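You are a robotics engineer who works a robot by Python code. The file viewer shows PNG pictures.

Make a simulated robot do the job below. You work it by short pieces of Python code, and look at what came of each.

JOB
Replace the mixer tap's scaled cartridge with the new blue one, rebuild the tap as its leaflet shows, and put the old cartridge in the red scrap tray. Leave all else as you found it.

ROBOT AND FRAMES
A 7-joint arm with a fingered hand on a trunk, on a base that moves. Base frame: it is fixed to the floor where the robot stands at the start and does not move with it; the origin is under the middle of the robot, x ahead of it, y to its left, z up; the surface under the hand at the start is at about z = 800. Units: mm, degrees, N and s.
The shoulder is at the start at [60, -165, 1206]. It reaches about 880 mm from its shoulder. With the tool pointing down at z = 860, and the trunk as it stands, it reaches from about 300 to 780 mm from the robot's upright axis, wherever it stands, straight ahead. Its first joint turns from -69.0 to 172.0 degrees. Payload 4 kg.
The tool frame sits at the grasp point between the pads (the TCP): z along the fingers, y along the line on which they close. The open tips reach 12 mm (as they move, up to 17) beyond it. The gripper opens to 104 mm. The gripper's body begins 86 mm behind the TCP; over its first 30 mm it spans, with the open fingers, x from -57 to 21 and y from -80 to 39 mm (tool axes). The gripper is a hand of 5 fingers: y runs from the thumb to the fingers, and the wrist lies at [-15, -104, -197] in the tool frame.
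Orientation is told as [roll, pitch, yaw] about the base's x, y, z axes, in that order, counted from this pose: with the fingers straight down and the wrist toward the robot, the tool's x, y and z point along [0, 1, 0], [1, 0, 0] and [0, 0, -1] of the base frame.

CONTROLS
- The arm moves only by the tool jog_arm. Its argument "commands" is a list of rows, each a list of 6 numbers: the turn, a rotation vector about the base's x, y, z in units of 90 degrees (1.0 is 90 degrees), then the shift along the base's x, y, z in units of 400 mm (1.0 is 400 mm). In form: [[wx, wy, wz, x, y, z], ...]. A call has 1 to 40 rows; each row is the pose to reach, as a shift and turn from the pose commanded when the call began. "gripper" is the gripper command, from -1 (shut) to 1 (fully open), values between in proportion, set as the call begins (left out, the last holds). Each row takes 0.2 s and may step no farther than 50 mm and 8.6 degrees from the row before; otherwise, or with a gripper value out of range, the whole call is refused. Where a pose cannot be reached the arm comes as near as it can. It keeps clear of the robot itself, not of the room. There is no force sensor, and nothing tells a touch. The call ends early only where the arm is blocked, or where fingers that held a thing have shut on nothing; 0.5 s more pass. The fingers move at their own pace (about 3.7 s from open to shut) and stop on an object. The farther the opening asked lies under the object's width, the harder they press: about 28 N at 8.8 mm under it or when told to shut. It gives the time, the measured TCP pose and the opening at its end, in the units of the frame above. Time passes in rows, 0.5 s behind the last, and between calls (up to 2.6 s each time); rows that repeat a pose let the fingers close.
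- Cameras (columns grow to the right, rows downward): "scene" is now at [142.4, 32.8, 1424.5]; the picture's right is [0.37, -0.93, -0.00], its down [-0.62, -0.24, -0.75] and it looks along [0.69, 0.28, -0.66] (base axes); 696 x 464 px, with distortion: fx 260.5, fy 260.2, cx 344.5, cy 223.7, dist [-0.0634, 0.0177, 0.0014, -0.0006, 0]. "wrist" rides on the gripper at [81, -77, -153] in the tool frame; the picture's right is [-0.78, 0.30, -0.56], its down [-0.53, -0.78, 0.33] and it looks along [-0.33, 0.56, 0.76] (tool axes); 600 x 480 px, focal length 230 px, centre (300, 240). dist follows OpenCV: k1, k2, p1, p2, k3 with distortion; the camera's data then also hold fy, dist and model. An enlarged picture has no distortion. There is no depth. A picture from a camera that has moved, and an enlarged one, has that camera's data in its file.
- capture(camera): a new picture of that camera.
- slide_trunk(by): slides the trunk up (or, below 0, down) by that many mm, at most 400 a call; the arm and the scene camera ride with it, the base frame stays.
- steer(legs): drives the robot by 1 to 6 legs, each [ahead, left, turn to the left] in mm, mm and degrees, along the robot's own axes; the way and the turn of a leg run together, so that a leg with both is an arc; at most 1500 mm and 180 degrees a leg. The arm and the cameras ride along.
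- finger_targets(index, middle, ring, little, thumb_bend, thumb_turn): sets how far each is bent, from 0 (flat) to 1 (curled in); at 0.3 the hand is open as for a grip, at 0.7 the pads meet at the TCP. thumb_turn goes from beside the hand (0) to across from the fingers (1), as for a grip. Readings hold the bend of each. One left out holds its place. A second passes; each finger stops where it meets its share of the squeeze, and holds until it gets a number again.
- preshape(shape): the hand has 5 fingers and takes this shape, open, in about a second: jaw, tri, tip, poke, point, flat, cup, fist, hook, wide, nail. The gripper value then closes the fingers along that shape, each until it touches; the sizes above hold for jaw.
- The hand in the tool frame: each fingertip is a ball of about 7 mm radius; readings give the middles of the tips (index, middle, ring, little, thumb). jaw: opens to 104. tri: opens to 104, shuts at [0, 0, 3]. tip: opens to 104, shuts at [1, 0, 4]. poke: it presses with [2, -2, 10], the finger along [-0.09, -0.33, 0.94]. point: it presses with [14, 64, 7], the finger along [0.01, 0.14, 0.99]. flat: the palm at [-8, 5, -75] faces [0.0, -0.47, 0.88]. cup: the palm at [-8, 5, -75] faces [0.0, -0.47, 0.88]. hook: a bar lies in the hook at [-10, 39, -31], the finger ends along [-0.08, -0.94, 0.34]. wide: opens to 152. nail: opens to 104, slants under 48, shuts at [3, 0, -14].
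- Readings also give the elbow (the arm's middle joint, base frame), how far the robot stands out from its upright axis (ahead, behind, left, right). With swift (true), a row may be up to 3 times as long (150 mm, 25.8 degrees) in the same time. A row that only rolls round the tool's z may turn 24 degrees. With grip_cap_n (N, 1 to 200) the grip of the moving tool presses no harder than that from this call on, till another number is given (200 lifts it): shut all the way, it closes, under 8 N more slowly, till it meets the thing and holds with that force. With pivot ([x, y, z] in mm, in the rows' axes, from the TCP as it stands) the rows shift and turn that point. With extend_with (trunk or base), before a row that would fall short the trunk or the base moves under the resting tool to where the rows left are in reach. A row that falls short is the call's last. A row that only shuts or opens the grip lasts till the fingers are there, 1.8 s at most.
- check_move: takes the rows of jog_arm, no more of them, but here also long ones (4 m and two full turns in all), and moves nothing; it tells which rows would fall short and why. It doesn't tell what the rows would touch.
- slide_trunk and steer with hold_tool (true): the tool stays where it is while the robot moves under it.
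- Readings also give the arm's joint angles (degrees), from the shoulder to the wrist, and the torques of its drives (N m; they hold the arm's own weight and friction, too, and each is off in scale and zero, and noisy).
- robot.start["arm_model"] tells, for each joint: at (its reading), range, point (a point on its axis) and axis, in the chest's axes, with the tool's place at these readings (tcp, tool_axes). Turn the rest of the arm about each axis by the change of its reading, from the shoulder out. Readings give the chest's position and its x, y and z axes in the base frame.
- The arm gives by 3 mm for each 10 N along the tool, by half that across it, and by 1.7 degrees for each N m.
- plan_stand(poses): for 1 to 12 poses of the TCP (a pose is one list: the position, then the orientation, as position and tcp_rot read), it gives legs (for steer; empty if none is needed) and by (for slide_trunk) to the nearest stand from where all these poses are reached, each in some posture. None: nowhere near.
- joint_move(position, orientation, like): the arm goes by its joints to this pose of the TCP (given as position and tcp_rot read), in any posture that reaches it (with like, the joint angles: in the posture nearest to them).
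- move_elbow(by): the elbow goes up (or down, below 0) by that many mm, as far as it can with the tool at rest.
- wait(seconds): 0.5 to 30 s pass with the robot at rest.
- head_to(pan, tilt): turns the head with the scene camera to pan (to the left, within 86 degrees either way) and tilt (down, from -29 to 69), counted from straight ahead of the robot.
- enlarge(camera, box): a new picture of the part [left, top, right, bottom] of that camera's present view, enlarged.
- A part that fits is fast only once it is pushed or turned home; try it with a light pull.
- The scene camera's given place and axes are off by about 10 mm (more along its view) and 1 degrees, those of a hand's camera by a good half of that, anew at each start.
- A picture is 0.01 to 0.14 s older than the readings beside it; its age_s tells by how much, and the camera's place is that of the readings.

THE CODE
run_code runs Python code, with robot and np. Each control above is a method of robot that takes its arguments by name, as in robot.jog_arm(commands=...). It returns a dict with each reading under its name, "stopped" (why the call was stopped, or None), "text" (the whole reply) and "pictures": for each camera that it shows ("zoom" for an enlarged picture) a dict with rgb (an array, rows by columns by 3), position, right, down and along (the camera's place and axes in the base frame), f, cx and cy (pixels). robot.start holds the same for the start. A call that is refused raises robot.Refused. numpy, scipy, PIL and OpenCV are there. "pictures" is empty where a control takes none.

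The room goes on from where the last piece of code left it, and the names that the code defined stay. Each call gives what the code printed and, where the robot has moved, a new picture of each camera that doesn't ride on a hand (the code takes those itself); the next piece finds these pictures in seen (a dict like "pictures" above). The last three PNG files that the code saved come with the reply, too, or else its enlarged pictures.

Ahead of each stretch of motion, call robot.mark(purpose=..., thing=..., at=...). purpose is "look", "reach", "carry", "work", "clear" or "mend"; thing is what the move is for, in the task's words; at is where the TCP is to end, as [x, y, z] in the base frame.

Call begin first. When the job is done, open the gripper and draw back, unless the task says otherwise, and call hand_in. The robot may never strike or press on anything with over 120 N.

Request:
begin()

```text
The code runs in /workdir/runs/start0.
time_s: 0.0
position: [512.3, 3.3, 1069.5]
tcp_rot: [0.0, 0.1, 0.0]
width: 103.6
shape: jaw
bend: [0.3, 0.3, 0.3, 0.3, 0.3, 0.97]
fingertips: [[6.6, 58.4, 3.1], [-10.1, 58.3, 4.1], [-27.7, 59.2, -0.2], [-43.6, 57.0, -18.6], [-0.5, -58.8, 2.2]]
joint angles: [81.4, 28.7, -69.1, 116.2, -127.5, 102.3, -104.2]
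joint torques: [13.53, 0.01, 8.28, 0.04, -0.91, -0.36, 0.13]
elbow: [362.2, -315.1, 1166.4]
trunk travel left (down, up): [-701.0, 209.0]
robot x, y, heading: [-0.1, -1.8, 0.0]
stands out: [589.0, 240.0, 240.0, 385.0]
chest position: [3.2, -2.3, 1206.7]
chest axes: [[1.0, 0.0, -0.0028], [0.0, 1.0, 0.0018], [0.0028, -0.0018, 1.0]]
head pan, tilt: [21.8, 41.5]
at 0 s; pictures: scene
```

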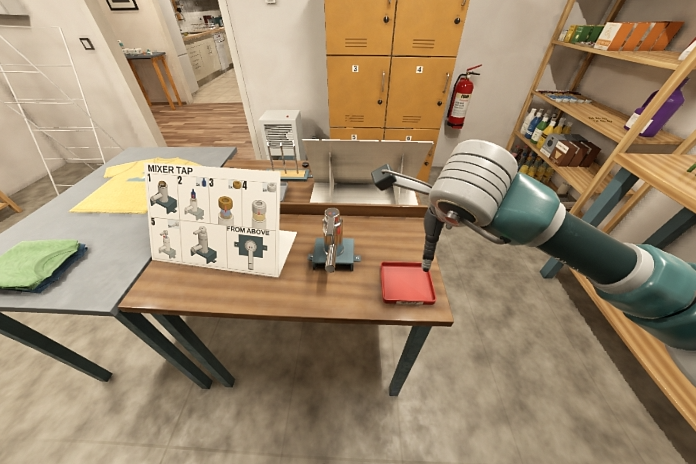

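```python
from PIL import Image
def save(p,name):
    Image.fromarray(p['rgb']).save(name)
print(robot.start.keys())
print(robot.start['arm_model'])
r=robot.enlarge(camera='scene',box=[135,155,300,285]); save(r['pictures']['zoom'],'leaf.png'); print(r['text'])
r=robot.enlarge(camera='scene',box=[285,195,395,285]); save(r['pictures']['zoom'],'tap.png')
r=robot.capture(camera='wrist'); save(r['pictures']['wrist'],'w.png')
print({k:v for k,v in r['pictures']['wrist'].items() if k!='rgb'})
```

```text
dict_keys(['stopped', 'text', 'time_s', 'position', 'tcp_rot', 'width', 'shape', 'bend', 'fingertips', 'joint angles', 'joint torques', 'elbow', 'trunk travel left (down, up)', 'robot x, y, heading', 'stands out', 'chest position', 'chest axes', 'head pan, tilt', 'pictures', 'arm_model'])
{'at': [81.4, 28.71, -69.07, 116.23, -127.5, 102.34, -104.23], 'range': [[-66.0, 170.0], [-23.0, 147.0], [-147.0, 147.0], [2.0, 144.0], [-164.0, 164.0], [-115.0, 115.0], [-172.0, 172.0]], 'point': [[56.7, -92.9, 0.2], [56.7, -162.9, 0.4], [145.2, -211.9, -12.7], [361.6, -309.9, -37.4], [387.8, -214.2, -5.1], [401.3, -8.0, 63.1], [434.6, -8.1, 19.3]], 'axis': [[0.0, -1.0, 0.0018], [-0.1467, -0.0017, -0.9892], [0.8676, -0.4806, -0.1278], [-0.0328, -0.3117, 0.9496], [0.0617, 0.9477, 0.3132], [-0.7715, 0.2444, -0.5875], [0.6054, -0.002, -0.7959]], 'slides': [False, False, False, False, False, False, False], 'tcp': [506.6, 6.5, -133.7], 'tool_axes': [[0.0001, 1.0, -0.0024], [1.0, -0.0001, 0.0046], [0.0046, -0.0024, -1.0]]}
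3.40 times; it has an f, cx and cy of its own
{'position': array([ 436.4,   84.1, 1223.4]), 'right': array([ 0.2981, -0.7767,  0.5549]), 'down': array([-0.7766, -0.5354, -0.3321]), 'along': array([ 0.555 , -0.3319, -0.7627]), 'f': 230.1, 'cx': 300.0, 'cy': 240.0, 'age_s': 0.071}
at 0 s; pictures: leaf.png, tap.png, w.png
```

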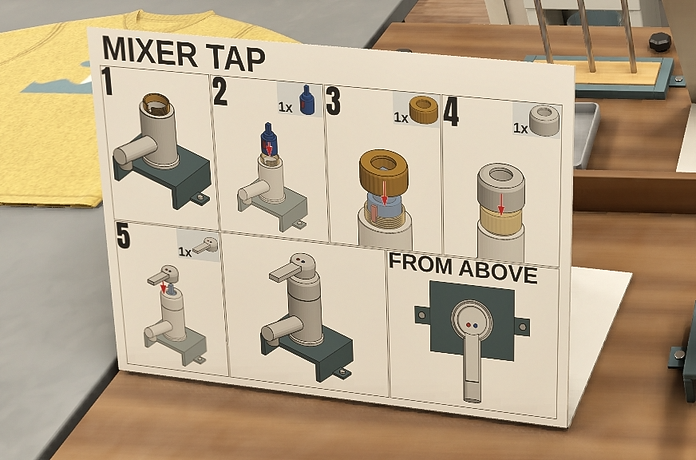

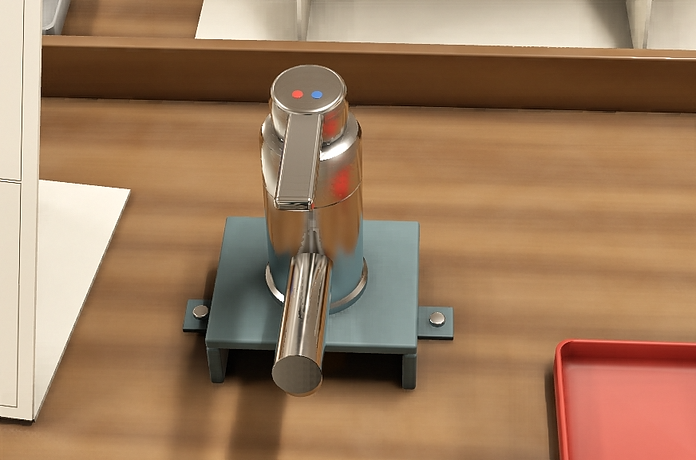

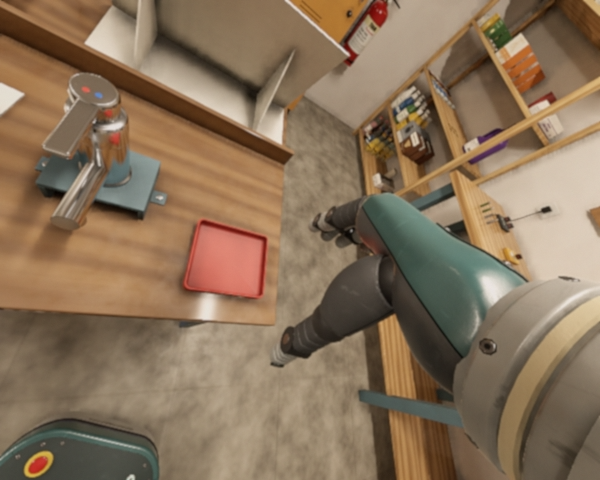

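```python
r=robot.enlarge(camera='scene',box=[143,168,218,226]); save(r['pictures']['zoom'],'a.png'); print(r['text'])
r=robot.enlarge(camera='scene',box=[207,172,287,232]); save(r['pictures']['zoom'],'b.png')
r=robot.enlarge(camera='scene',box=[215,110,455,270]); save(r['pictures']['zoom'],'c.png')
print({k:v for k,v in r['pictures']['zoom'].items() if k!='rgb'})
print({k:v for k,v in robot.start['pictures']['scene'].items() if k!='rgb'})
```

```text
7.63 times; it has an f, cx and cy of its own
{'position': array([ 142.4,   32.8, 1424.5]), 'right': array([ 0.371 , -0.9286, -0.0027]), 'down': array([-0.6178, -0.2447, -0.7473]), 'along': array([ 0.6933,  0.2789, -0.6645]), 'f': 729.8, 'cx': 375.4, 'cy': 328.0, 'age_s': 0.077}
{'position': array([ 142.4,   32.8, 1424.5]), 'right': array([ 0.371 , -0.9286, -0.0027]), 'down': array([-0.6178, -0.2447, -0.7473]), 'along': array([ 0.6933,  0.2789, -0.6645]), 'f': 260.5, 'cx': 344.5, 'cy': 223.7, 'fy': 260.2, 'dist': array([-0.0634,  0.0177,  0.0014, -0.0006,  0.    ]), 'model': 'radial', 'age_s': 0.077}
at 0 s; pictures: a.png, b.png, c.png
```

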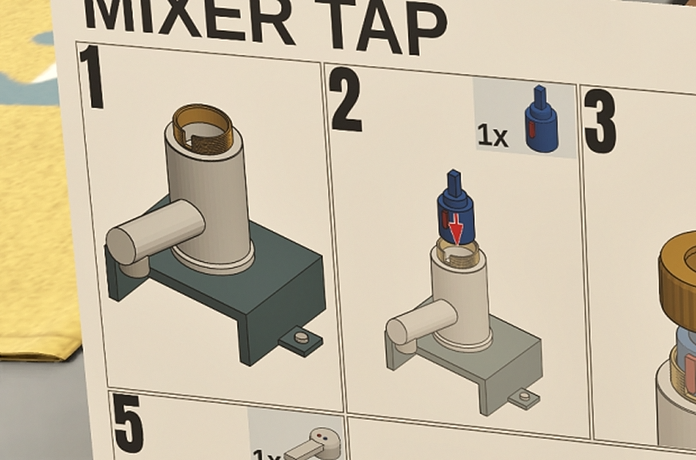

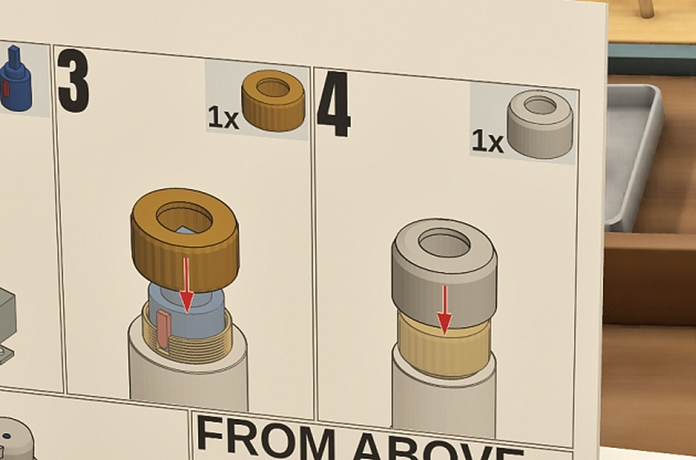

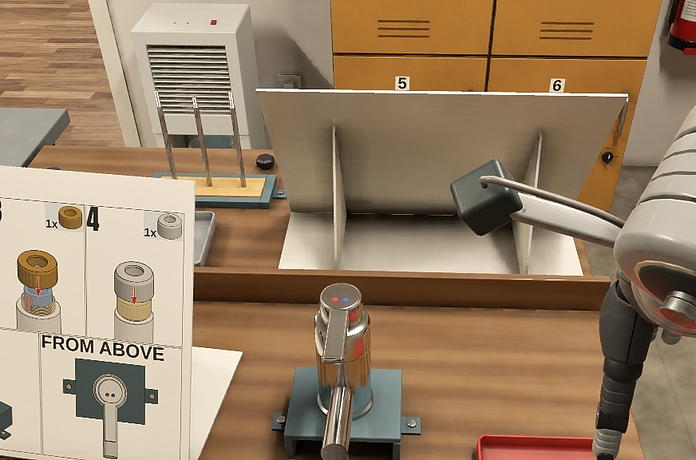

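```python
r=robot.enlarge(camera='scene',box=[0,120,300,330]); save(r['pictures']['zoom'],'a.png'); print(r['text'])
r=robot.enlarge(camera='wrist',box=[0,0,300,240]); save(r['pictures']['zoom'],'b.png')
r=robot.enlarge(camera='scene',box=[143,210,285,285]); save(r['pictures']['zoom'],'c.png')
```

```text
2.07 times; it has an f, cx and cy of its own
at 0 s; pictures: a.png, b.png, c.png
```

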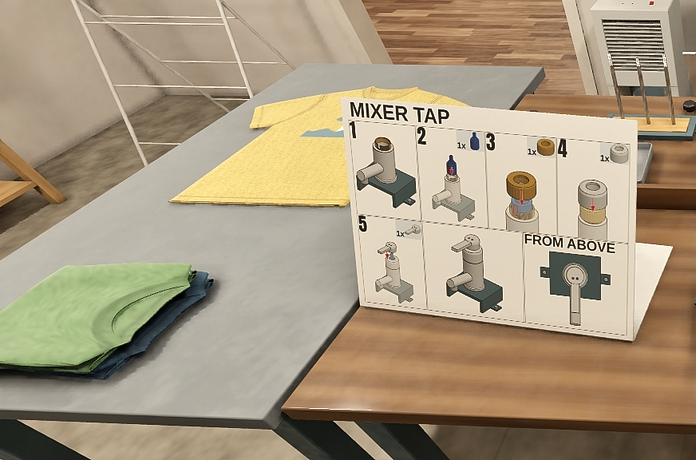

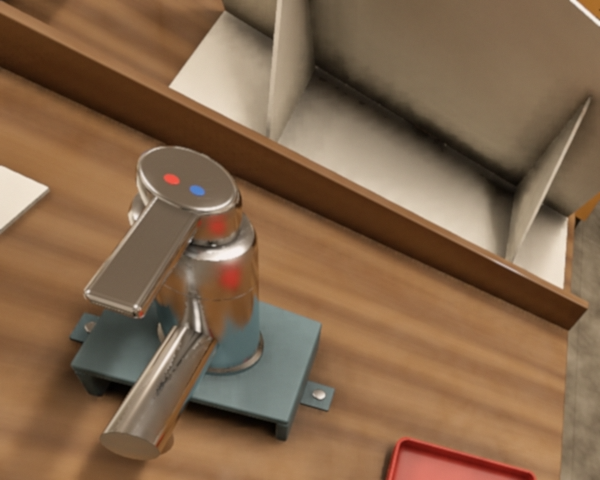

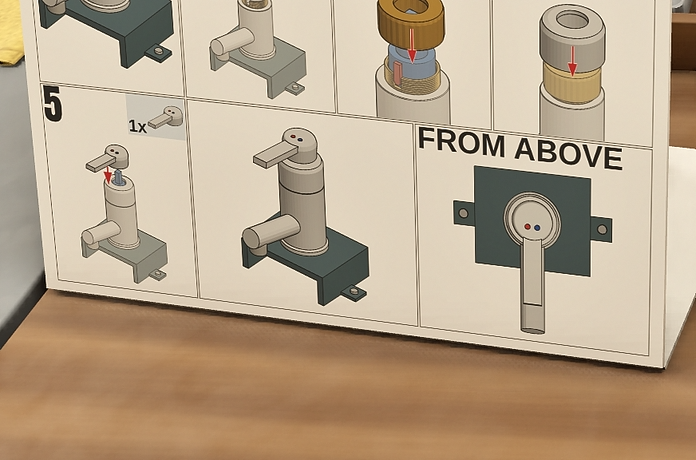

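```python
import cv2
from scipy.spatial.transform import Rotation as Rot
np.set_printoptions(precision=1,suppress=True)
def ray(p,u,v):
    if 'dist' in p and p.get('dist') is not None:
        K=np.array([[p['f'],0,p['cx']],[0,p.get('fy',p['f']),p['cy']],[0,0,1]])
        x,y=cv2.undistortPoints(np.array([[[u,v]]],float),K,np.array(p['dist']))[0,0]
    else:
        x=(u-p['cx'])/p['f']; y=(v-p['cy'])/p.get('fy',p['f'])
    d=np.array(p['along'])+x*np.array(p['right'])+y*np.array(p['down'])
    return np.array(p['position'],float),d/np.linalg.norm(d)
def onz(p,u,v,z):
    o,d=ray(p,u,v); return o+d*(z-o[2])/d[2]
def tri(*obs):
    A=np.zeros((3,3));b=np.zeros(3);R=[]
    for p,u,v in obs:
        o,d=ray(p,u,v);M=np.eye(3)-np.outer(d,d);A+=M;b+=M@o;R.append((o,M))
    X=np.linalg.solve(A,b)
    return X,np.array([np.linalg.norm(M@(X-o)) for o,M in R])
def proj(p,X):
    X=np.atleast_2d(X)-np.array(p['position'])
    c=np.stack([X@np.array(p['right']),X@np.array(p['down']),X@np.array(p['along'])],1)
    if p.get('dist') is not None:
        K=np.array([[p['f'],0,p['cx']],[0,p.get('fy',p['f']),p['cy']],[0,0,1]])
        return cv2.projectPoints(c,np.zeros(3),np.zeros(3),K,np.array(p['dist']))[0][:,0]
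    return np.stack([p['cx']+p['f']*c[:,0]/c[:,2],p['cy']+p.get('fy',p['f'])*c[:,1]/c[:,2]],1)
def zoom(cam,box,name=None):
    p=robot.enlarge(camera=cam,box=[int(round(b)) for b in box])['pictures']['zoom']
    if name: save(p,name)
    return p
S0=robot.capture(camera='scene')['pictures']['scene']; W0=robot.capture(camera='wrist')['pictures']['wrist']
Zs0=zoom('scene',[285,195,395,285]); Zw0=zoom('wrist',[0,0,300,240])
for n,a,b in [('red',(297.5,94),(171.5,179.5)),('blue',(317,95),(197.5,190.5)),('screwR',(437,318),(319,394)),('screwL',(200,311),(89,327)),('plateBR',(419,222),(321,322)),('plateFR',(417,347),(289,422)),('leafcorner',(131,189),(49,188)),('spout',(297,375),(128,446))]:
    print(n,*tri((Zs0,*a),(Zw0,*b)))
for n,a,b in [('benchFR',(453,321),(275,322)),('trayFR',(435,302),(263,297)),('trayBL',(381,263),(200,220))]:
    print(n,*tri((S0,*a),(W0,*b)))
for n,a in [('benchFR',(453,321)),('benchFL',(118,306)),('benchBR',(432,217)),('leafFL',(152,260)),('leafFR',(279,277)),('leafBR',(297,232)),('trayFL',(382,301)),('trayFR',(435,302)),('trayBL',(381,263)),('rail',(290,214))]:
    print(n,onz(S0,*a,800))
zoom('scene',[480,0,696,200],'a.png');zoom('wrist',[340,0,600,300],'b.png');zoom('scene',[100,20,240,120],'c.png');
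```

```text
red [622.8 263.1 979.6] [7.9 7.9]
blue [626.1 253.3 979.7] [7.8 7.8]
screwR [628.7 180.8 837.5] [6.6 6.6]
screwL [593.5 319.6 817.7] [7.9 7.9]
plateBR [669.8 208.  866.8] [6.7 6.7]
plateFR [585.9 177.5 860.4] [7. 7.]
leafcorner [681.6 419.5 802.9] [9.4 9.4]
spout [512.7 215.4 902.1] [6.9 6.9]
benchFR [ 541.9 -104.2  812.2] [3.3 3.3]
trayFR [563.1 -51.4 838.8] [4.7 4.7]
trayBL [620.4 109.  856.2] [5.5 5.5]
benchFR [ 547.2 -104.1  800. ]
benchFL [248.3 748.6 800. ]
benchBR [949.7   4.7 800. ]
leafFL [404.1 805.  800. ]
leafFR [503.2 386.6 800. ]
leafBR [692.4 432.9 800. ]
trayFL [537.9  82.9 800. ]
trayFR [587.1 -52.8 800. ]
trayBL [665.7 122.2 800. ]
rail [769.5 506.9 800. ]
at 0 s; pictures: a.png, b.png, c.png
```

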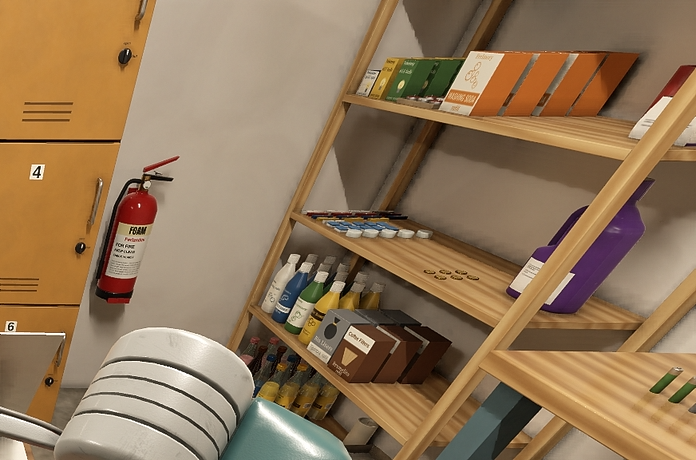

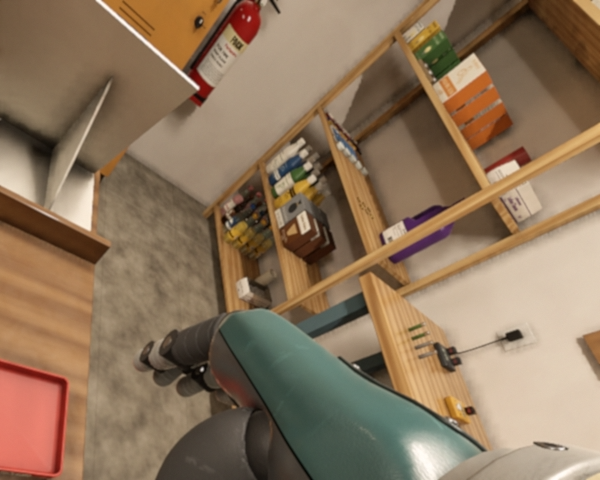

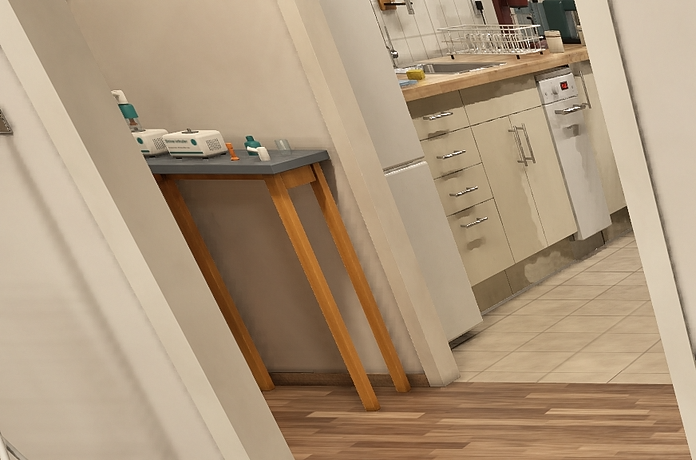

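```python
AM=robot.start['arm_model']
Q0=np.array(AM['at']);PT=np.array(AM['point']);AX=np.array(AM['axis']);AX/=np.linalg.norm(AX,axis=1)[:,None];LIM=np.array(AM['range'])
R0=np.array([[0,1,0],[1,0,0],[0,0,-1.]]).T
def Rof(rpy): return Rot.from_euler('xyz',rpy,degrees=True).as_matrix()@R0
def rpyof(R): return Rot.from_matrix(R@R0.T).as_euler('xyz',degrees=True)
def fk(q,full=False):
    R=np.eye(3);t=np.zeros(3);P=[];A=[]
    for i in range(7):
        P.append(R@PT[i]+t);A.append(R@AX[i])
        Ri=Rot.from_rotvec(AX[i]*np.radians(q[i]-Q0[i])).as_matrix()
        t=t+R@(PT[i]-Ri@PT[i]);R=R@Ri
    p=R@np.array(AM['tcp'])+t;Rt=R@np.array(AM['tool_axes']).T
    return (p,Rt,np.array(P),np.array(A)) if full else (p,Rt)
def ik(p,R,q,it=60):
    q=np.array(q,float);mid=LIM.mean(1);half=(LIM[:,1]-LIM[:,0])/2
    for k in range(it):
        pc,Rc,P,A=fk(q,True)
        e=np.r_[(p-pc)/300,Rot.from_matrix(R@Rc.T).as_rotvec()]
        if np.linalg.norm(e)<1e-3 and k>3: return q,True
        J=np.vstack([np.cross(A,pc-P).T/300,A.T])
        Ji=J.T@np.linalg.inv(J@J.T+1e-3*np.eye(6))
        u=(q-mid)/half
        dq=Ji@e+((np.eye(7)-np.linalg.pinv(J)@J)@(-0.1*u**5) if k<6 else 0)
        dq*=min(1,0.3/np.abs(dq).max())
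        q=np.clip(q+np.degrees(dq),LIM[:,0]+2,LIM[:,1]-2)
    return q,False
for dz in (0,100,200):
  for x,y in [(450,100),(450,0),(450,-100),(520,0),(520,-100),(400,200)]:
    p=np.array([x,y,940-1206-dz]);q=Q0.copy()
    for s in np.linspace(0,1,8):
        q,ok=ik(np.array(AM['tcp'])*(1-s)+p*s,Rof([0,0,60*s]),q)
    qm=q.copy();res=[]
    for sg in(-1,1):
        q=qm.copy();a=60
        while abs(a-60)<170:
            q2,ok=ik(p,Rof([0,0,a+sg*10]),q)
            if not ok:break
            q=q2;a+=sg*10
        res.append(a)
    print(dz,x,y,res,qm)
for z in (150,250,350): print(onz(W0,110,421,z),onz(W0,156,445,z),onz(W0,50,422,z))
for z in (1050,1075,1100): print(onz(S0,281,171,z))
print(onz(S0,395,395,0),onz(S0,205,388,0),onz(S0,230,385,0))
```

```text
0 450 100 [-110, 70] [  83.5   29.5  -95.2  113.3 -117.    51.5 -148.2]
0 450 0 [-110, 60] [  81.5   46.9  -93.1  119.7 -110.2   49.  -162.2]
0 450 -100 [-110, 60] [  97.2   61.3 -111.8  120.5  -93.9   37.9 -170. ]
0 520 0 [-110, 60] [  92.9   40.4 -105.8  104.8  -95.4   39.1 -170. ]
0 520 -100 [60, 60] [  80.1   55.   -89.   105.2  -89.6   48.2 -170. ]
0 400 200 [-50, 80] [  84.7   12.1  -97.3  110.5 -124.7   56.7 -131.3]
100 450 100 [-110, 70] [  75.6   27.3 -103.3  106.9 -129.3   42.4 -145.1]
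100 450 0 [-110, 70] [  75.1   43.8 -103.1  113.1 -122.9   37.7 -158.7]
100 450 -100 [-110, 60] [  98.5   51.6 -133.5  113.9 -108.3   17.5 -170. ]
100 520 0 [-110, 60] [  86.8   35.9 -115.6   98.6 -103.6   26.6 -170. ]
100 520 -100 [-110, 60] [  80.4   50.7 -106.3   98.9  -90.    31.5 -170. ]
100 400 200 [-50, 80] [  75.1   10.9 -104.9  104.2 -137.4   49.7 -129.2]
200 450 100 [30, 80] [  67.    23.3 -108.9   95.3 -139.3   32.9 -142.6]
200 450 0 [30, 70] [  67.7   38.3 -110.1  101.4 -134.    26.8 -153.9]
200 450 -100 [30, 60] [  77.    48.9 -123.   102.2 -119.5   14.3 -169.4]
200 520 0 [-110, 60] [  76.8   30.2 -119.4   87.  -109.1   17.2 -170. ]
200 520 -100 [0, 60] [  67.2   44.9 -103.8   87.   -90.    24.6 -170. ]
200 400 200 [-50, 80] [  65.1    8.5 -110.1   92.7 -147.6   41.4 -128.4]
[217.7   3.2 150. ] [ 189.4 -162.4  150. ] [183.8 142.4 150. ]
[238.   10.7 250. ] [ 212.4 -139.4  250. ] [207.4 137.  250. ]
[258.4  18.3 350. ] [ 235.5 -116.5  350. ] [230.9 131.6 350. ]
[ 675.8  440.4 1050. ]
[ 640.2  413.2 1075. ]
[ 604.6  386.  1100. ]
[569.2 -54.    0. ] [246.8 817.2   0. ] [306.2 711.4   0. ]
at 0 s; pictures: none, as the robot has not moved
```

```python
LOG=[]
def brief(r):
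    for k in ('stopped','time_s','position','tcp_rot','width','bend','fingertips','joint angles','joint torques','robot x, y, heading','chest position'):
        print(k,r.get(k))
robot.mark(purpose='reach',thing='mixer tap lever',at=[645,225,1070])
r=robot.steer(legs=[[174,0,22]]);brief(r)
r=robot.head_to(pan=8,tilt=52)
r=robot.capture(camera='wrist');W1=r['pictures']['wrist'];save(W1,'w.png');r1=r
S1=robot.capture(camera='scene')['pictures']['scene']
print(r['text'])
```

```text
stopped None
time_s 2.3
position [643.7, 221.9, 1069.1]
tcp_rot [0.1, 0.1, 21.4]
width 103.6
bend [0.3, 0.3, 0.3, 0.3, 0.3, 0.97]
fingertips [[6.6, 58.4, 3.1], [-10.1, 58.3, 4.1], [-27.7, 59.2, -0.2], [-43.6, 57.0, -18.6], [-0.5, -58.8, 2.2]]
joint angles [81.4, 28.7, -69.1, 116.2, -127.5, 102.3, -104.2]
joint torques [13.47, 0.3, 8.04, 0.16, -0.91, -0.32, 0.12]
robot x, y, heading [166.0, 33.9, 21.4]
chest position [171.8, 33.7, 1205.6]
taken
at 3 s; pictures: scene, w.png
```

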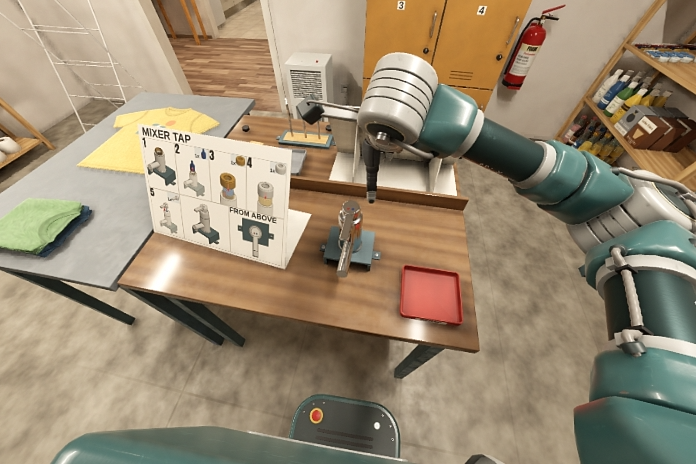

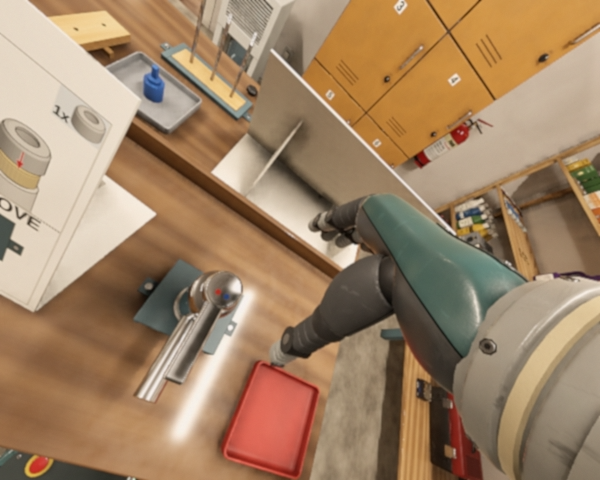

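```python
Zw1c=zoom('wrist',[95,35,215,140],'a.png')
Zw1=zoom('wrist',[115,250,285,410],'b.png')
Zs1=zoom('scene',[290,190,410,285],'c.png')
print(onz(W1,154,97,805),onz(W1,105,68,815),onz(W1,142,52,815),onz(W1,202,100,815),onz(W1,168,132,815))
print(onz(S1,304,155,815),onz(S1,300,176,815))
print(*tri((S0,281,171),(S1,292,149),(W1,142,100)))
print(*tri((S0,143,161),(S1,137,125)))
print({k:v for k,v in S1.items() if k!='rgb'})
```

```text
[827.2 622.1 805. ] [777.3 682.  815. ] [866.7 714.5 815. ] [915.5 591.  815. ] [795.  538.3 815. ]
[900.3 605.6 815. ] [799.4 551.2 815. ]
[ 635.7  405.1 1076.4] [ 4.7  5.9 10.6]
[ 529.9  793.6 1088. ] [3.2 3.2]
{'position': array([ 293. ,   91.1, 1408.1]), 'right': array([ 0.5, -0.9, -0. ]), 'down': array([-0.7, -0.4, -0.6]), 'along': array([ 0.5,  0.3, -0.8]), 'f': 260.5, 'cx': 344.5, 'cy': 223.7, 'fy': 260.2, 'dist': array([-0.1,  0. ,  0. , -0. ,  0. ]), 'model': 'radial', 'age_s': 0.074}
at 3 s; pictures: a.png, b.png, c.png
```

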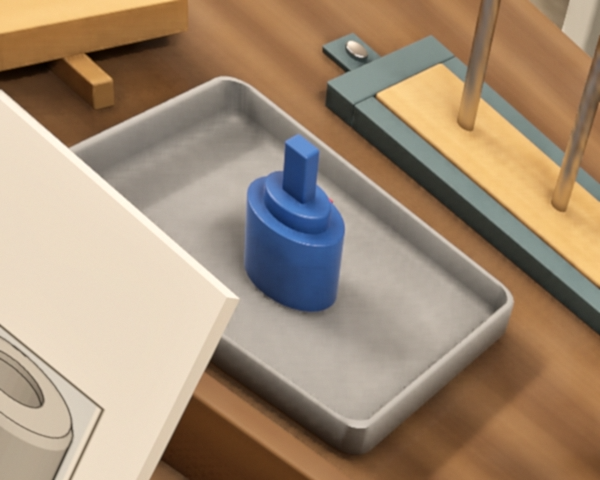

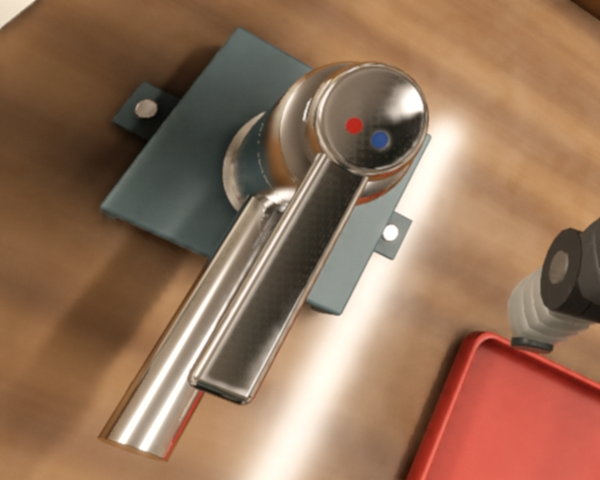

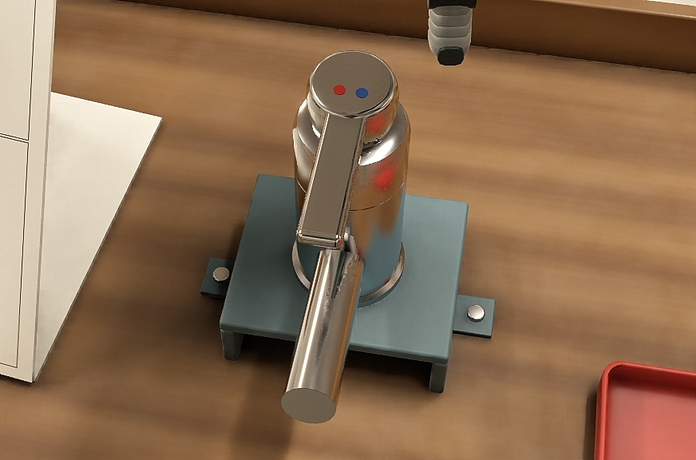

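```python
from scipy.optimize import least_squares
OBS=[]  # name, cam, pic, u, v
def add(cam,p,**k):
    for n,(u,v) in k.items(): OBS.append((n,cam,p,u,v))
def dots(p,near,rad=25):
    im=p['rgb'].astype(float);out={}
    yy,xx=np.mgrid[:im.shape[0],:im.shape[1]]
    for n,sc in (('red',im[...,0]-im[...,1]),('blue',im[...,2]-im[...,0])):
        u,v=near[n];m=(xx-u)**2+(yy-v)**2<rad**2
        hi=sc[int(v)-1:int(v)+2,int(u)-1:int(u)+2].mean();lo=np.median(sc[m])
        w=m&(sc>(hi+lo)/2);out[n]=(xx[w].mean(),yy[w].mean())
    return out
add('s',Zs0,**dots(Zs0,dict(red=(297.5,94),blue=(317,95)),12),screwR=(437,318),screwL=(200,311),pBR=(419,222),pFR=(417,347),pBL=(227,217),pFL=(205,340),leafc=(131,189),spout=(297,375))
add('w',Zw0,**dots(Zw0,dict(red=(171.5,179.5),blue=(197.5,190.5)),15),screwR=(319,394),screwL=(89,327),pBR=(321,322),pFR=(289,422),pFL=(71,366),leafc=(49,188),spout=(128,446))
add('w',Zw1,**dots(Zw1,dict(red=(354,126),blue=(379,140)),18),screwR=(390.5,232.5),screwL=(146.5,108),pBL=(239,28),pFL=(101,208),pFR=(340,315),pBR=(431,136))
add('s',Zs1,**dots(Zs1,dict(red=(339,90),blue=(362,93)),12),screwR=(476,312),screwL=(221,273),pBR=(468,203),pFR=(449,358),pBL=(258,174),pFL=(219,323),leafc=(162,118),spout=(308,405))
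add('w',W1,leafc=(156,214),leafT=(142,100),leafF=(35,311))
add('s',S1,leafT=(292,149),leafF=(285,270),bFR=(479,350));add('s',S0,leafT=(281,171),leafF=(279,277),bFR=(453,321));add('w',W0,bFR=(275,322))
CAL={'s':np.zeros(7),'w':np.zeros(7)}
def corr(p,cam,c=None):
    c=CAL[cam] if c is None else c
    M=np.stack([p['right'],p['down'],p['along']],1);M2=M@Rot.from_rotvec(np.radians(c[3:6])).as_matrix()
    q=dict(p);q['position']=np.array(p['position'])+M@c[:3];q['right'],q['down'],q['along']=M2.T
    q['f']=p['f']*(1+c[6]/100)
    if 'fy' in p:q['fy']=p['fy']*(1+c[6]/100)
    return q
def BA(verbose=True):
    global PTS
    names=sorted({o[0] for o in OBS})
    X0=[tri(*[(corr(o[2],o[1]),o[3],o[4]) for o in OBS if o[0]==n])[0] for n in names]
    def res(x):
        c={'s':x[:7],'w':x[7:14]};P=dict(zip(names,x[14:].reshape(-1,3)));out=[];cache={}
        for n,cam,p,u,v in OBS:
            if id(p) not in cache: cache[id(p)]=corr(p,cam,c[cam])
            sig=np.hypot(0.8,p['f']*0.0008)
            out+=list((proj(cache[id(p)],P[n])[0]-[u,v])/sig)
        out+=list(x[:7]/[6,6,10,.7,.7,.7,.3])+list(x[7:14]/[3.5,3.5,6,.4,.4,.4,.3])
        out+=[(P['screwR'][2]-P['screwL'][2])/.3]+[(P[a][2]-P['pBR'][2])/.3 for a in('pFR','pFL','pBL')]
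        return np.array(out)
    s=least_squares(res,np.r_[CAL['s'],CAL['w'],np.ravel(X0)],loss='soft_l1',f_scale=2)
    CAL['s'],CAL['w']=s.x[:7],s.x[7:14];PTS=dict(zip(names,s.x[14:].reshape(-1,3)))
    sd=np.sqrt(np.diag(np.linalg.inv(s.jac.T@s.jac)))
    if verbose:
        print('s',np.round(CAL['s'],2).tolist(),sd[:7]);print('w',np.round(CAL['w'],2).tolist(),sd[7:14]);print('rms',np.sqrt(np.mean(s.fun**2)))
        for i,n in enumerate(names):print(n,PTS[n],sd[14+3*i:17+3*i])
        for i,o in enumerate(OBS):
            if np.hypot(*s.fun[2*i:2*i+2])>2.5:print('big',i,o[0],o[1],s.fun[2*i:2*i+2])
BA()
zoom('wrist',[250,170,400,390],'a.png');zoom('scene',[340,130,410,215],'b.png');
```

```text
s [5.44, -0.33, 4.28, -0.55, -0.14, 0.3, 0.03] [3.4 3.1 3.7 0.2 0.2 0.2 0.3]
w [-2.66, -2.85, -7.43, -0.2, -0.16, 0.67, -0.12] [3.3 2.8 3.4 0.3 0.2 0.2 0.3]
rms 0.6499004540411106
bFR [ 542.8 -107.5  796.5] [4.4 5.2 7.4]
blue [616.5 249.4 988.7] [3.6 3.2 3.9]
leafF [492.1 376.8 807.4] [2.9 2.7 5.6]
leafT [ 638.3  406.7 1070.4] [4.7 4.6 5.6]
leafc [677.4 418.  807.3] [4.3 3.4 5.4]
pBL [646.8 327.7 843.2] [3.8 3.1 4.2]
pBR [685.6 216.9 843.2] [4.  3.6 4.2]
pFL [554.5 295.9 843.2] [3.2 2.8 4.2]
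pFR [593.4 184.1 843.1] [3.5 3.3 4.2]
red [613.3 258.8 988.8] [3.6 3.1 3.9]
screwL [596.3 324.6 811.9] [3.5 2.9 4.4]
screwR [642.9 188.8 811.9] [3.8 3.5 4.4]
spout [511.9 218.7 900.3] [3.  3.1 4.1]
big 13 screwL w [ 4.1 -0.3]
at 3 s; pictures: a.png, b.png
```

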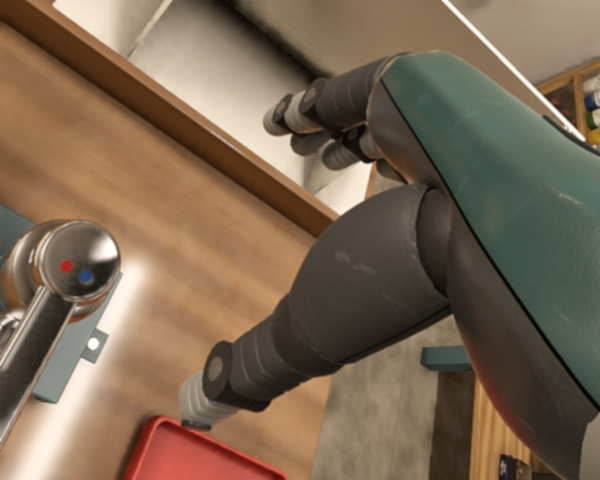

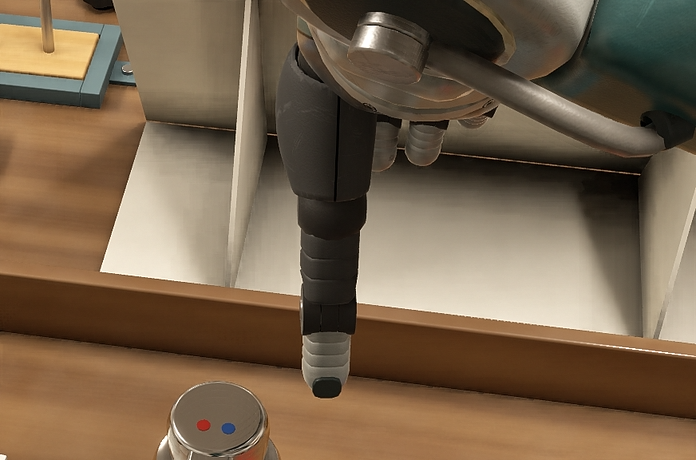

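```python
def tipsW(r): return np.array(r['position'])+np.array(r['fingertips'])@Rof(r['tcp_rot']).T
def overlay(p,cam,name,balls=(),circles=(),pts=(),lines=(),sc=1.5):
    q=corr(p,cam);im=cv2.resize(p['rgb'],None,fx=sc,fy=sc,interpolation=cv2.INTER_CUBIC)
    T=lambda uv:np.round(((uv+.5)*sc-.5)*8).astype(np.int32)
    for b in balls:
        d=b-q['position'];d/=np.linalg.norm(d);e1=np.cross(d,[0,0,1]);e1/=np.linalg.norm(e1);e2=np.cross(d,e1);a=np.linspace(0,2*np.pi,40)[:,None]
        cv2.polylines(im,[T(proj(q,b+7*(np.cos(a)*e1+np.sin(a)*e2)))],True,(0,255,0),1,cv2.LINE_AA,3)
    for c,rad in circles:
        a=np.linspace(0,2*np.pi,48);uv=proj(q,np.array(c)+rad*np.stack([np.cos(a),np.sin(a),0*a],1))
        for w in T(uv): cv2.circle(im,tuple(int(i) for i in w),8,(0,255,255),-1,cv2.LINE_AA,3)
    for l in lines: cv2.polylines(im,[T(proj(q,np.array(l)))],False,(0,255,0),1,cv2.LINE_AA,3)
    for x in pts: cv2.circle(im,tuple(int(i) for i in T(proj(q,x))[0]),16,(255,0,255),-1,cv2.LINE_AA,3)
    Image.fromarray(im).save(name)
Zwf=zoom('wrist',[290,195,365,255]);Zwt=zoom('wrist',[250,315,325,375]);Zsf=zoom('scene',[340,130,410,215])
overlay(Zwf,'w','a.png',tipsW(r1),sc=1);overlay(Zwt,'w','b.png',tipsW(r1),sc=1);overlay(Zsf,'s','c.png',tipsW(r1),sc=1)
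```

```text
Traceback (most recent call last):
  File "code9", line 15, in <module>
    overlay(Zwf,'w','a.png',tipsW(r1),sc=1);overlay(Zwt,'w','b.png',tipsW(r1),sc=1);overlay(Zsf,'s','c.png',tipsW(r1),sc=1)
                            ~~~~~^^^^
  File "code9", line 1, in tipsW
    def tipsW(r): return np.array(r['position'])+np.array(r['fingertips'])@Rof(r['tcp_rot']).T
                                  ~^^^^^^^^^^^^
KeyError: 'position'
at 3 s; pictures: 028_zoom.png, 029_zoom.png, 030_zoom.png
```

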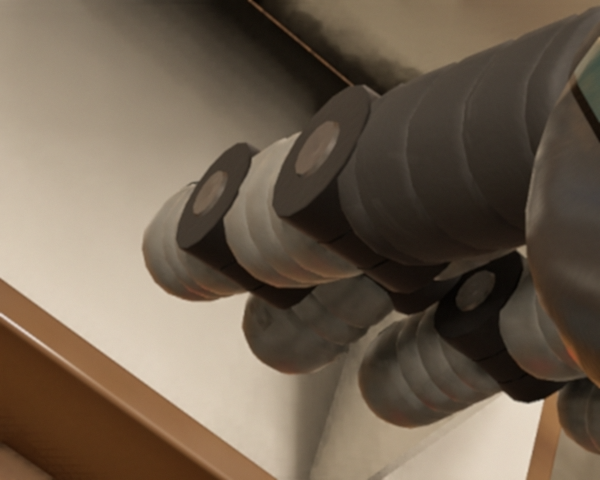

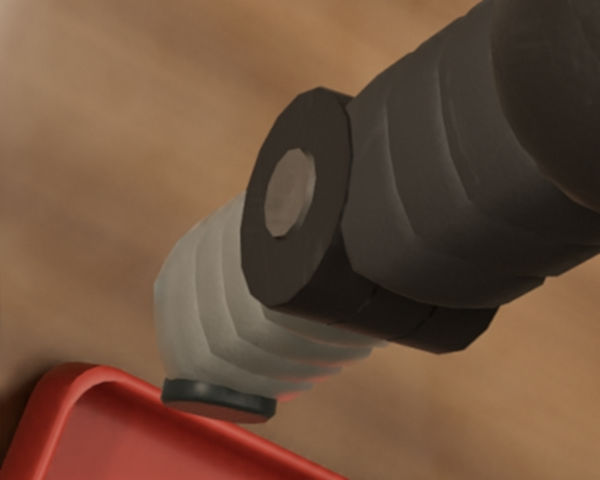

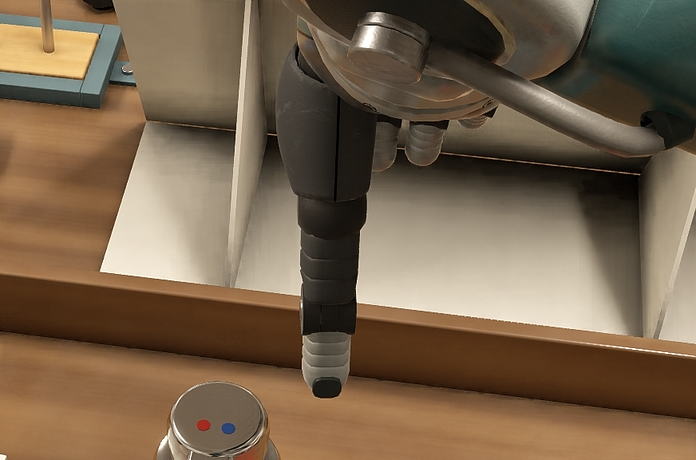

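```python
print(r1.keys())
r1={'position':[643.7,221.9,1069.1],'tcp_rot':[0.1,0.1,21.4],'fingertips':[[6.6, 58.4, 3.1], [-10.1, 58.3, 4.1], [-27.7, 59.2, -0.2], [-43.6, 57.0, -18.6], [-0.5, -58.8, 2.2]]}
overlay(Zwf,'w','a.png',tipsW(r1),sc=1);overlay(Zwt,'w','b.png',tipsW(r1),sc=1);overlay(Zsf,'s','c.png',tipsW(r1),sc=1)
for p,c in((Zwf,'w'),(Zwt,'w'),(Zsf,'s')):print(proj(corr(p,c),tipsW(r1)))
print(Rof(r1['tcp_rot']).T@(W1['position']-r1['position']), Rof(robot.start['tcp_rot']).T@(W0['position']-robot.start['position']))
```

```text
dict_keys(['stopped', 'text', 'taken', 'pictures'])
[[ 172.   272.9]
 [ 268.4  347.8]
 [ 394.   403.2]
 [ 586.9  436.6]
 [-104.  1311.6]]
[[ 492.  -687.1]
 [ 588.4 -612.2]
 [ 714.  -556.8]
 [ 906.9 -523.4]
 [ 216.   351.6]]
[[330.4 156.6]
 [374.1 162.6]
 [422.3 155.8]
 [472.7 122.4]
 [326.1 382.9]]
[  79.5  -75.6 -154.5] [  80.8  -76.2 -153.8]
at 3 s; pictures: a.png, b.png, c.png
```

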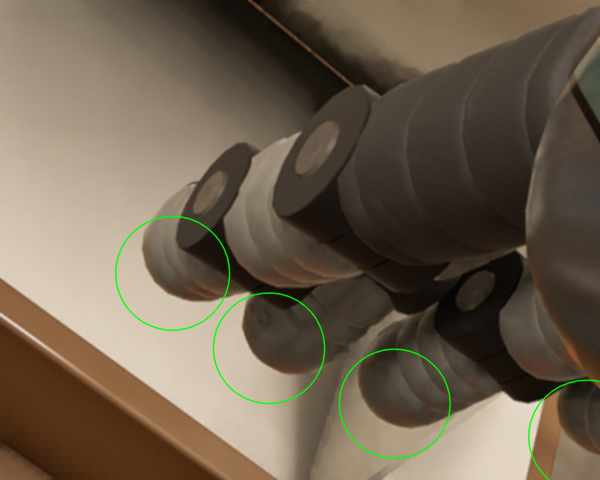

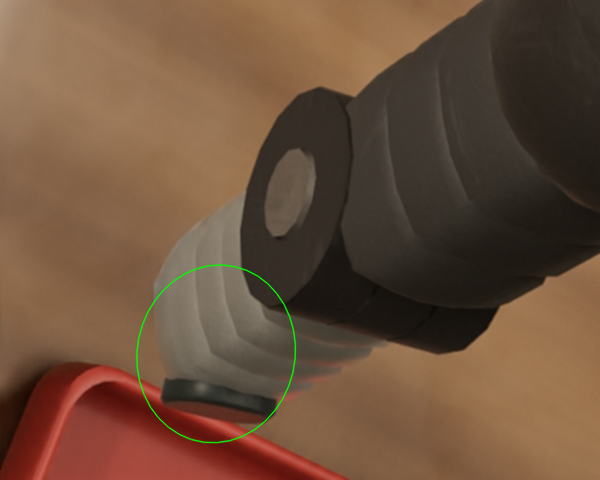

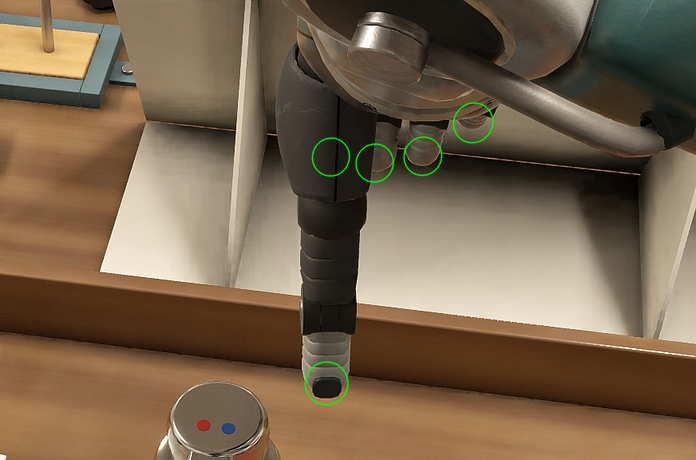

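```python
c=robot.check_move(commands=[[0,0,0,0,0,0]]);print(c)
ft=np.array(r1['fingertips'])
def asW0(p):
    q=dict(p)
    for k in('position','right','down','along'):q[k]=W0[k]
    return q
T0=tipsW(robot.start)
Zwf0,Zwt0=asW0(Zwf),asW0(Zwt)
# tool pose at stand 1 from the wrist camera's pose
MC=lambda p:np.stack([p['right'],p['down'],p['along']],1)
RTC=Rof(robot.start['tcp_rot']).T@MC(W0);PTC=np.array([81,-76.6,-153.3])
def toolfromcam(p):
    R=MC(p)@RTC.T;return p['position']-R@PTC,R
p1,R1=toolfromcam(W1);print(p1,np.round(rpyof(R1),2).tolist())
T1=(p1+np.array(r1['position']))/2+ft@R1.T
KN=[('w',Zwf0,T0[0],198,244),('w',Zwf0,T0[1],298,319),('w',Zwf0,T0[2],413,372),('w',Zwf0,T0[3],614,398),('w',Zwt0,T0[4],233,316),('s',Zsf,T1[4],326,374),('s',Zsf,T1[1],378,153),('s',Zsf,T1[2],424,147),('s',Zsf,T1[3],473,110)]
def BA(verbose=True):
    global PTS
    names=sorted({o[0] for o in OBS if sum(x[0]==o[0] for x in OBS)>1});O=[o for o in OBS if o[0] in names]
    X0=[tri(*[(corr(o[2],o[1]),o[3],o[4]) for o in O if o[0]==n])[0] for n in names]
    def res(x):
        c={'s':x[:7],'w':x[7:14]};P=dict(zip(names,x[15:].reshape(-1,3)));out=[];cache={}
        for n,cam,p,u,v in O:
            if id(p) not in cache: cache[id(p)]=corr(p,cam,c[cam])
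            sig=np.hypot(0.8,p['f']*0.0015)
            out+=list((proj(cache[id(p)],P[n])[0]-[u,v])/sig)
        for cam,p,X,u,v in KN:
            out+=list((proj(corr(p,cam,c[cam]),X+[0,0,x[14]])[0]-[u,v])/(p['f']*1.0/np.linalg.norm(X-p['position'])))
        out+=list(x[:7]/[6,6,10,.7,.7,.7,.3])+list(x[7:14]/[3.5,3.5,6,.4,.4,.4,.3])+[x[14]/2.5]
        out+=[(P['screwR'][2]-P['screwL'][2])/.3]+[(P[a][2]-P['pBR'][2])/.3 for a in('pFR','pFL','pBL')]
        return np.array(out)
    s=least_squares(res,np.r_[CAL['s'],CAL['w'],0,np.ravel(X0)],loss='soft_l1',f_scale=2)
    CAL['s'],CAL['w']=s.x[:7],s.x[7:14];PTS=dict(zip(names,s.x[15:].reshape(-1,3)))
    sd=np.sqrt(np.diag(np.linalg.inv(s.jac.T@s.jac)))
    if verbose:
        print('s',np.round(CAL['s'],2).tolist(),sd[:7]);print('w',np.round(CAL['w'],2).tolist(),sd[7:14]);print('tipdz',s.x[14],'rms',np.sqrt(np.mean(s.fun**2)))
        for i,n in enumerate(names):print(n,PTS[n],sd[15+3*i:18+3*i])
        for i,o in enumerate(O):
            if np.hypot(*s.fun[2*i:2*i+2])>2.5:print('big',i,o[0],o[1],s.fun[2*i:2*i+2])
del OBS[13]
add('w',Zw1,hub=(371.5,119));add('s',Zs1,hub=(352,84));add('s',Zs0,hub=(308.5,89));add('w',Zw0,hub=(188,180))
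add('w',Zw1,levL=(193,381),levR=(249,398));add('s',Zs1,levL=(299,233),levR=(343,239));add('s',Zs0,levL=(275,200),levR=(314,202))
BA()
h=PTS['hub'];ax=(PTS['screwL']+PTS['screwR'])/2;print(ax)
C=[(h,18),(h-[0,0,2],20),(h-[0,0,22],20),(h-[0,0,32],26),(h-[0,0,58],26),([h[0],h[1],PTS['pBR'][2]],30)]
overlay(Zw1,'w','a.png',circles=C);overlay(Zs1,'s','b.png',circles=C);overlay(Zs0,'s','c.png',circles=C)
```

```text
{'stopped': None, 'text': 'every row is in reach\nfingertips at the last pose, as now bent (base frame): [[695.0, 249.0, 1066.0], [702.0, 234.0, 1065.0], [708.0, 218.0, 1069.0], [712.0, 203.0, 1088.0], [588.0, 201.0, 1068.0]]', 'every row is in reach': '', 'fingertips at the last pose, as now bent (base frame)': [[695.0, 249.0, 1066.0], [702.0, 234.0, 1065.0], [708.0, 218.0, 1069.0], [712.0, 203.0, 1088.0], [588.0, 201.0, 1068.0]], 'pictures': {}}
[ 645.4  220.3 1070.6] [-0.06, 0.05, 21.28]
s [5.13, 2.17, 4.61, -0.54, -0.04, 0.41, 0.03] [1.8 1.8 2.8 0.2 0.2 0.2 0.3]
w [-2.27, 0.81, -6.84, -0.19, -0.29, 0.87, -0.04] [1.4 1.1 1.9 0.2 0.2 0.1 0.3]
tipdz 0.3988519412041666 rms 0.46556561396307944
bFR [ 540.1 -108.2  795.8] [3.2 3.1 7.2]
blue [614.4 247.2 988.2] [1.  0.5 2.4]
hub [617.7 253.9 986.6] [1.  0.5 2.4]
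leafF [490.7 374.9 807.1] [1.4 1.6 4.9]
leafT [ 637.7  404.7 1068.3] [3.3 3.9 5.1]
leafc [674.8 415.2 808.4] [2.5 2.1 4.3]
levL [536.  233.6 990.1] [0.9 0.5 2.3]
levR [542.1 218.5 988. ] [0.9 0.6 2.3]
pBL [644.9 325.5 842.7] [1.6 0.9 2.6]
pBR [683.3 215.  842.7] [1.8 0.9 2.6]
pFL [552.7 294.1 842.7] [1.3 0.8 2.6]
pFR [591.2 182.4 842.7] [1.5 0.9 2.6]
red [611.2 256.6 988.3] [1.  0.5 2.4]
screwL [595.1 322.3 810.8] [1.5 0.9 3. ]
screwR [640.8 187.2 810.8] [1.8 1.  3. ]
spout [509.7 216.9 900.4] [1.4 1.3 3.6]
[618.  254.7 810.8]
at 3 s; pictures: scene, a.png, b.png, c.png
```

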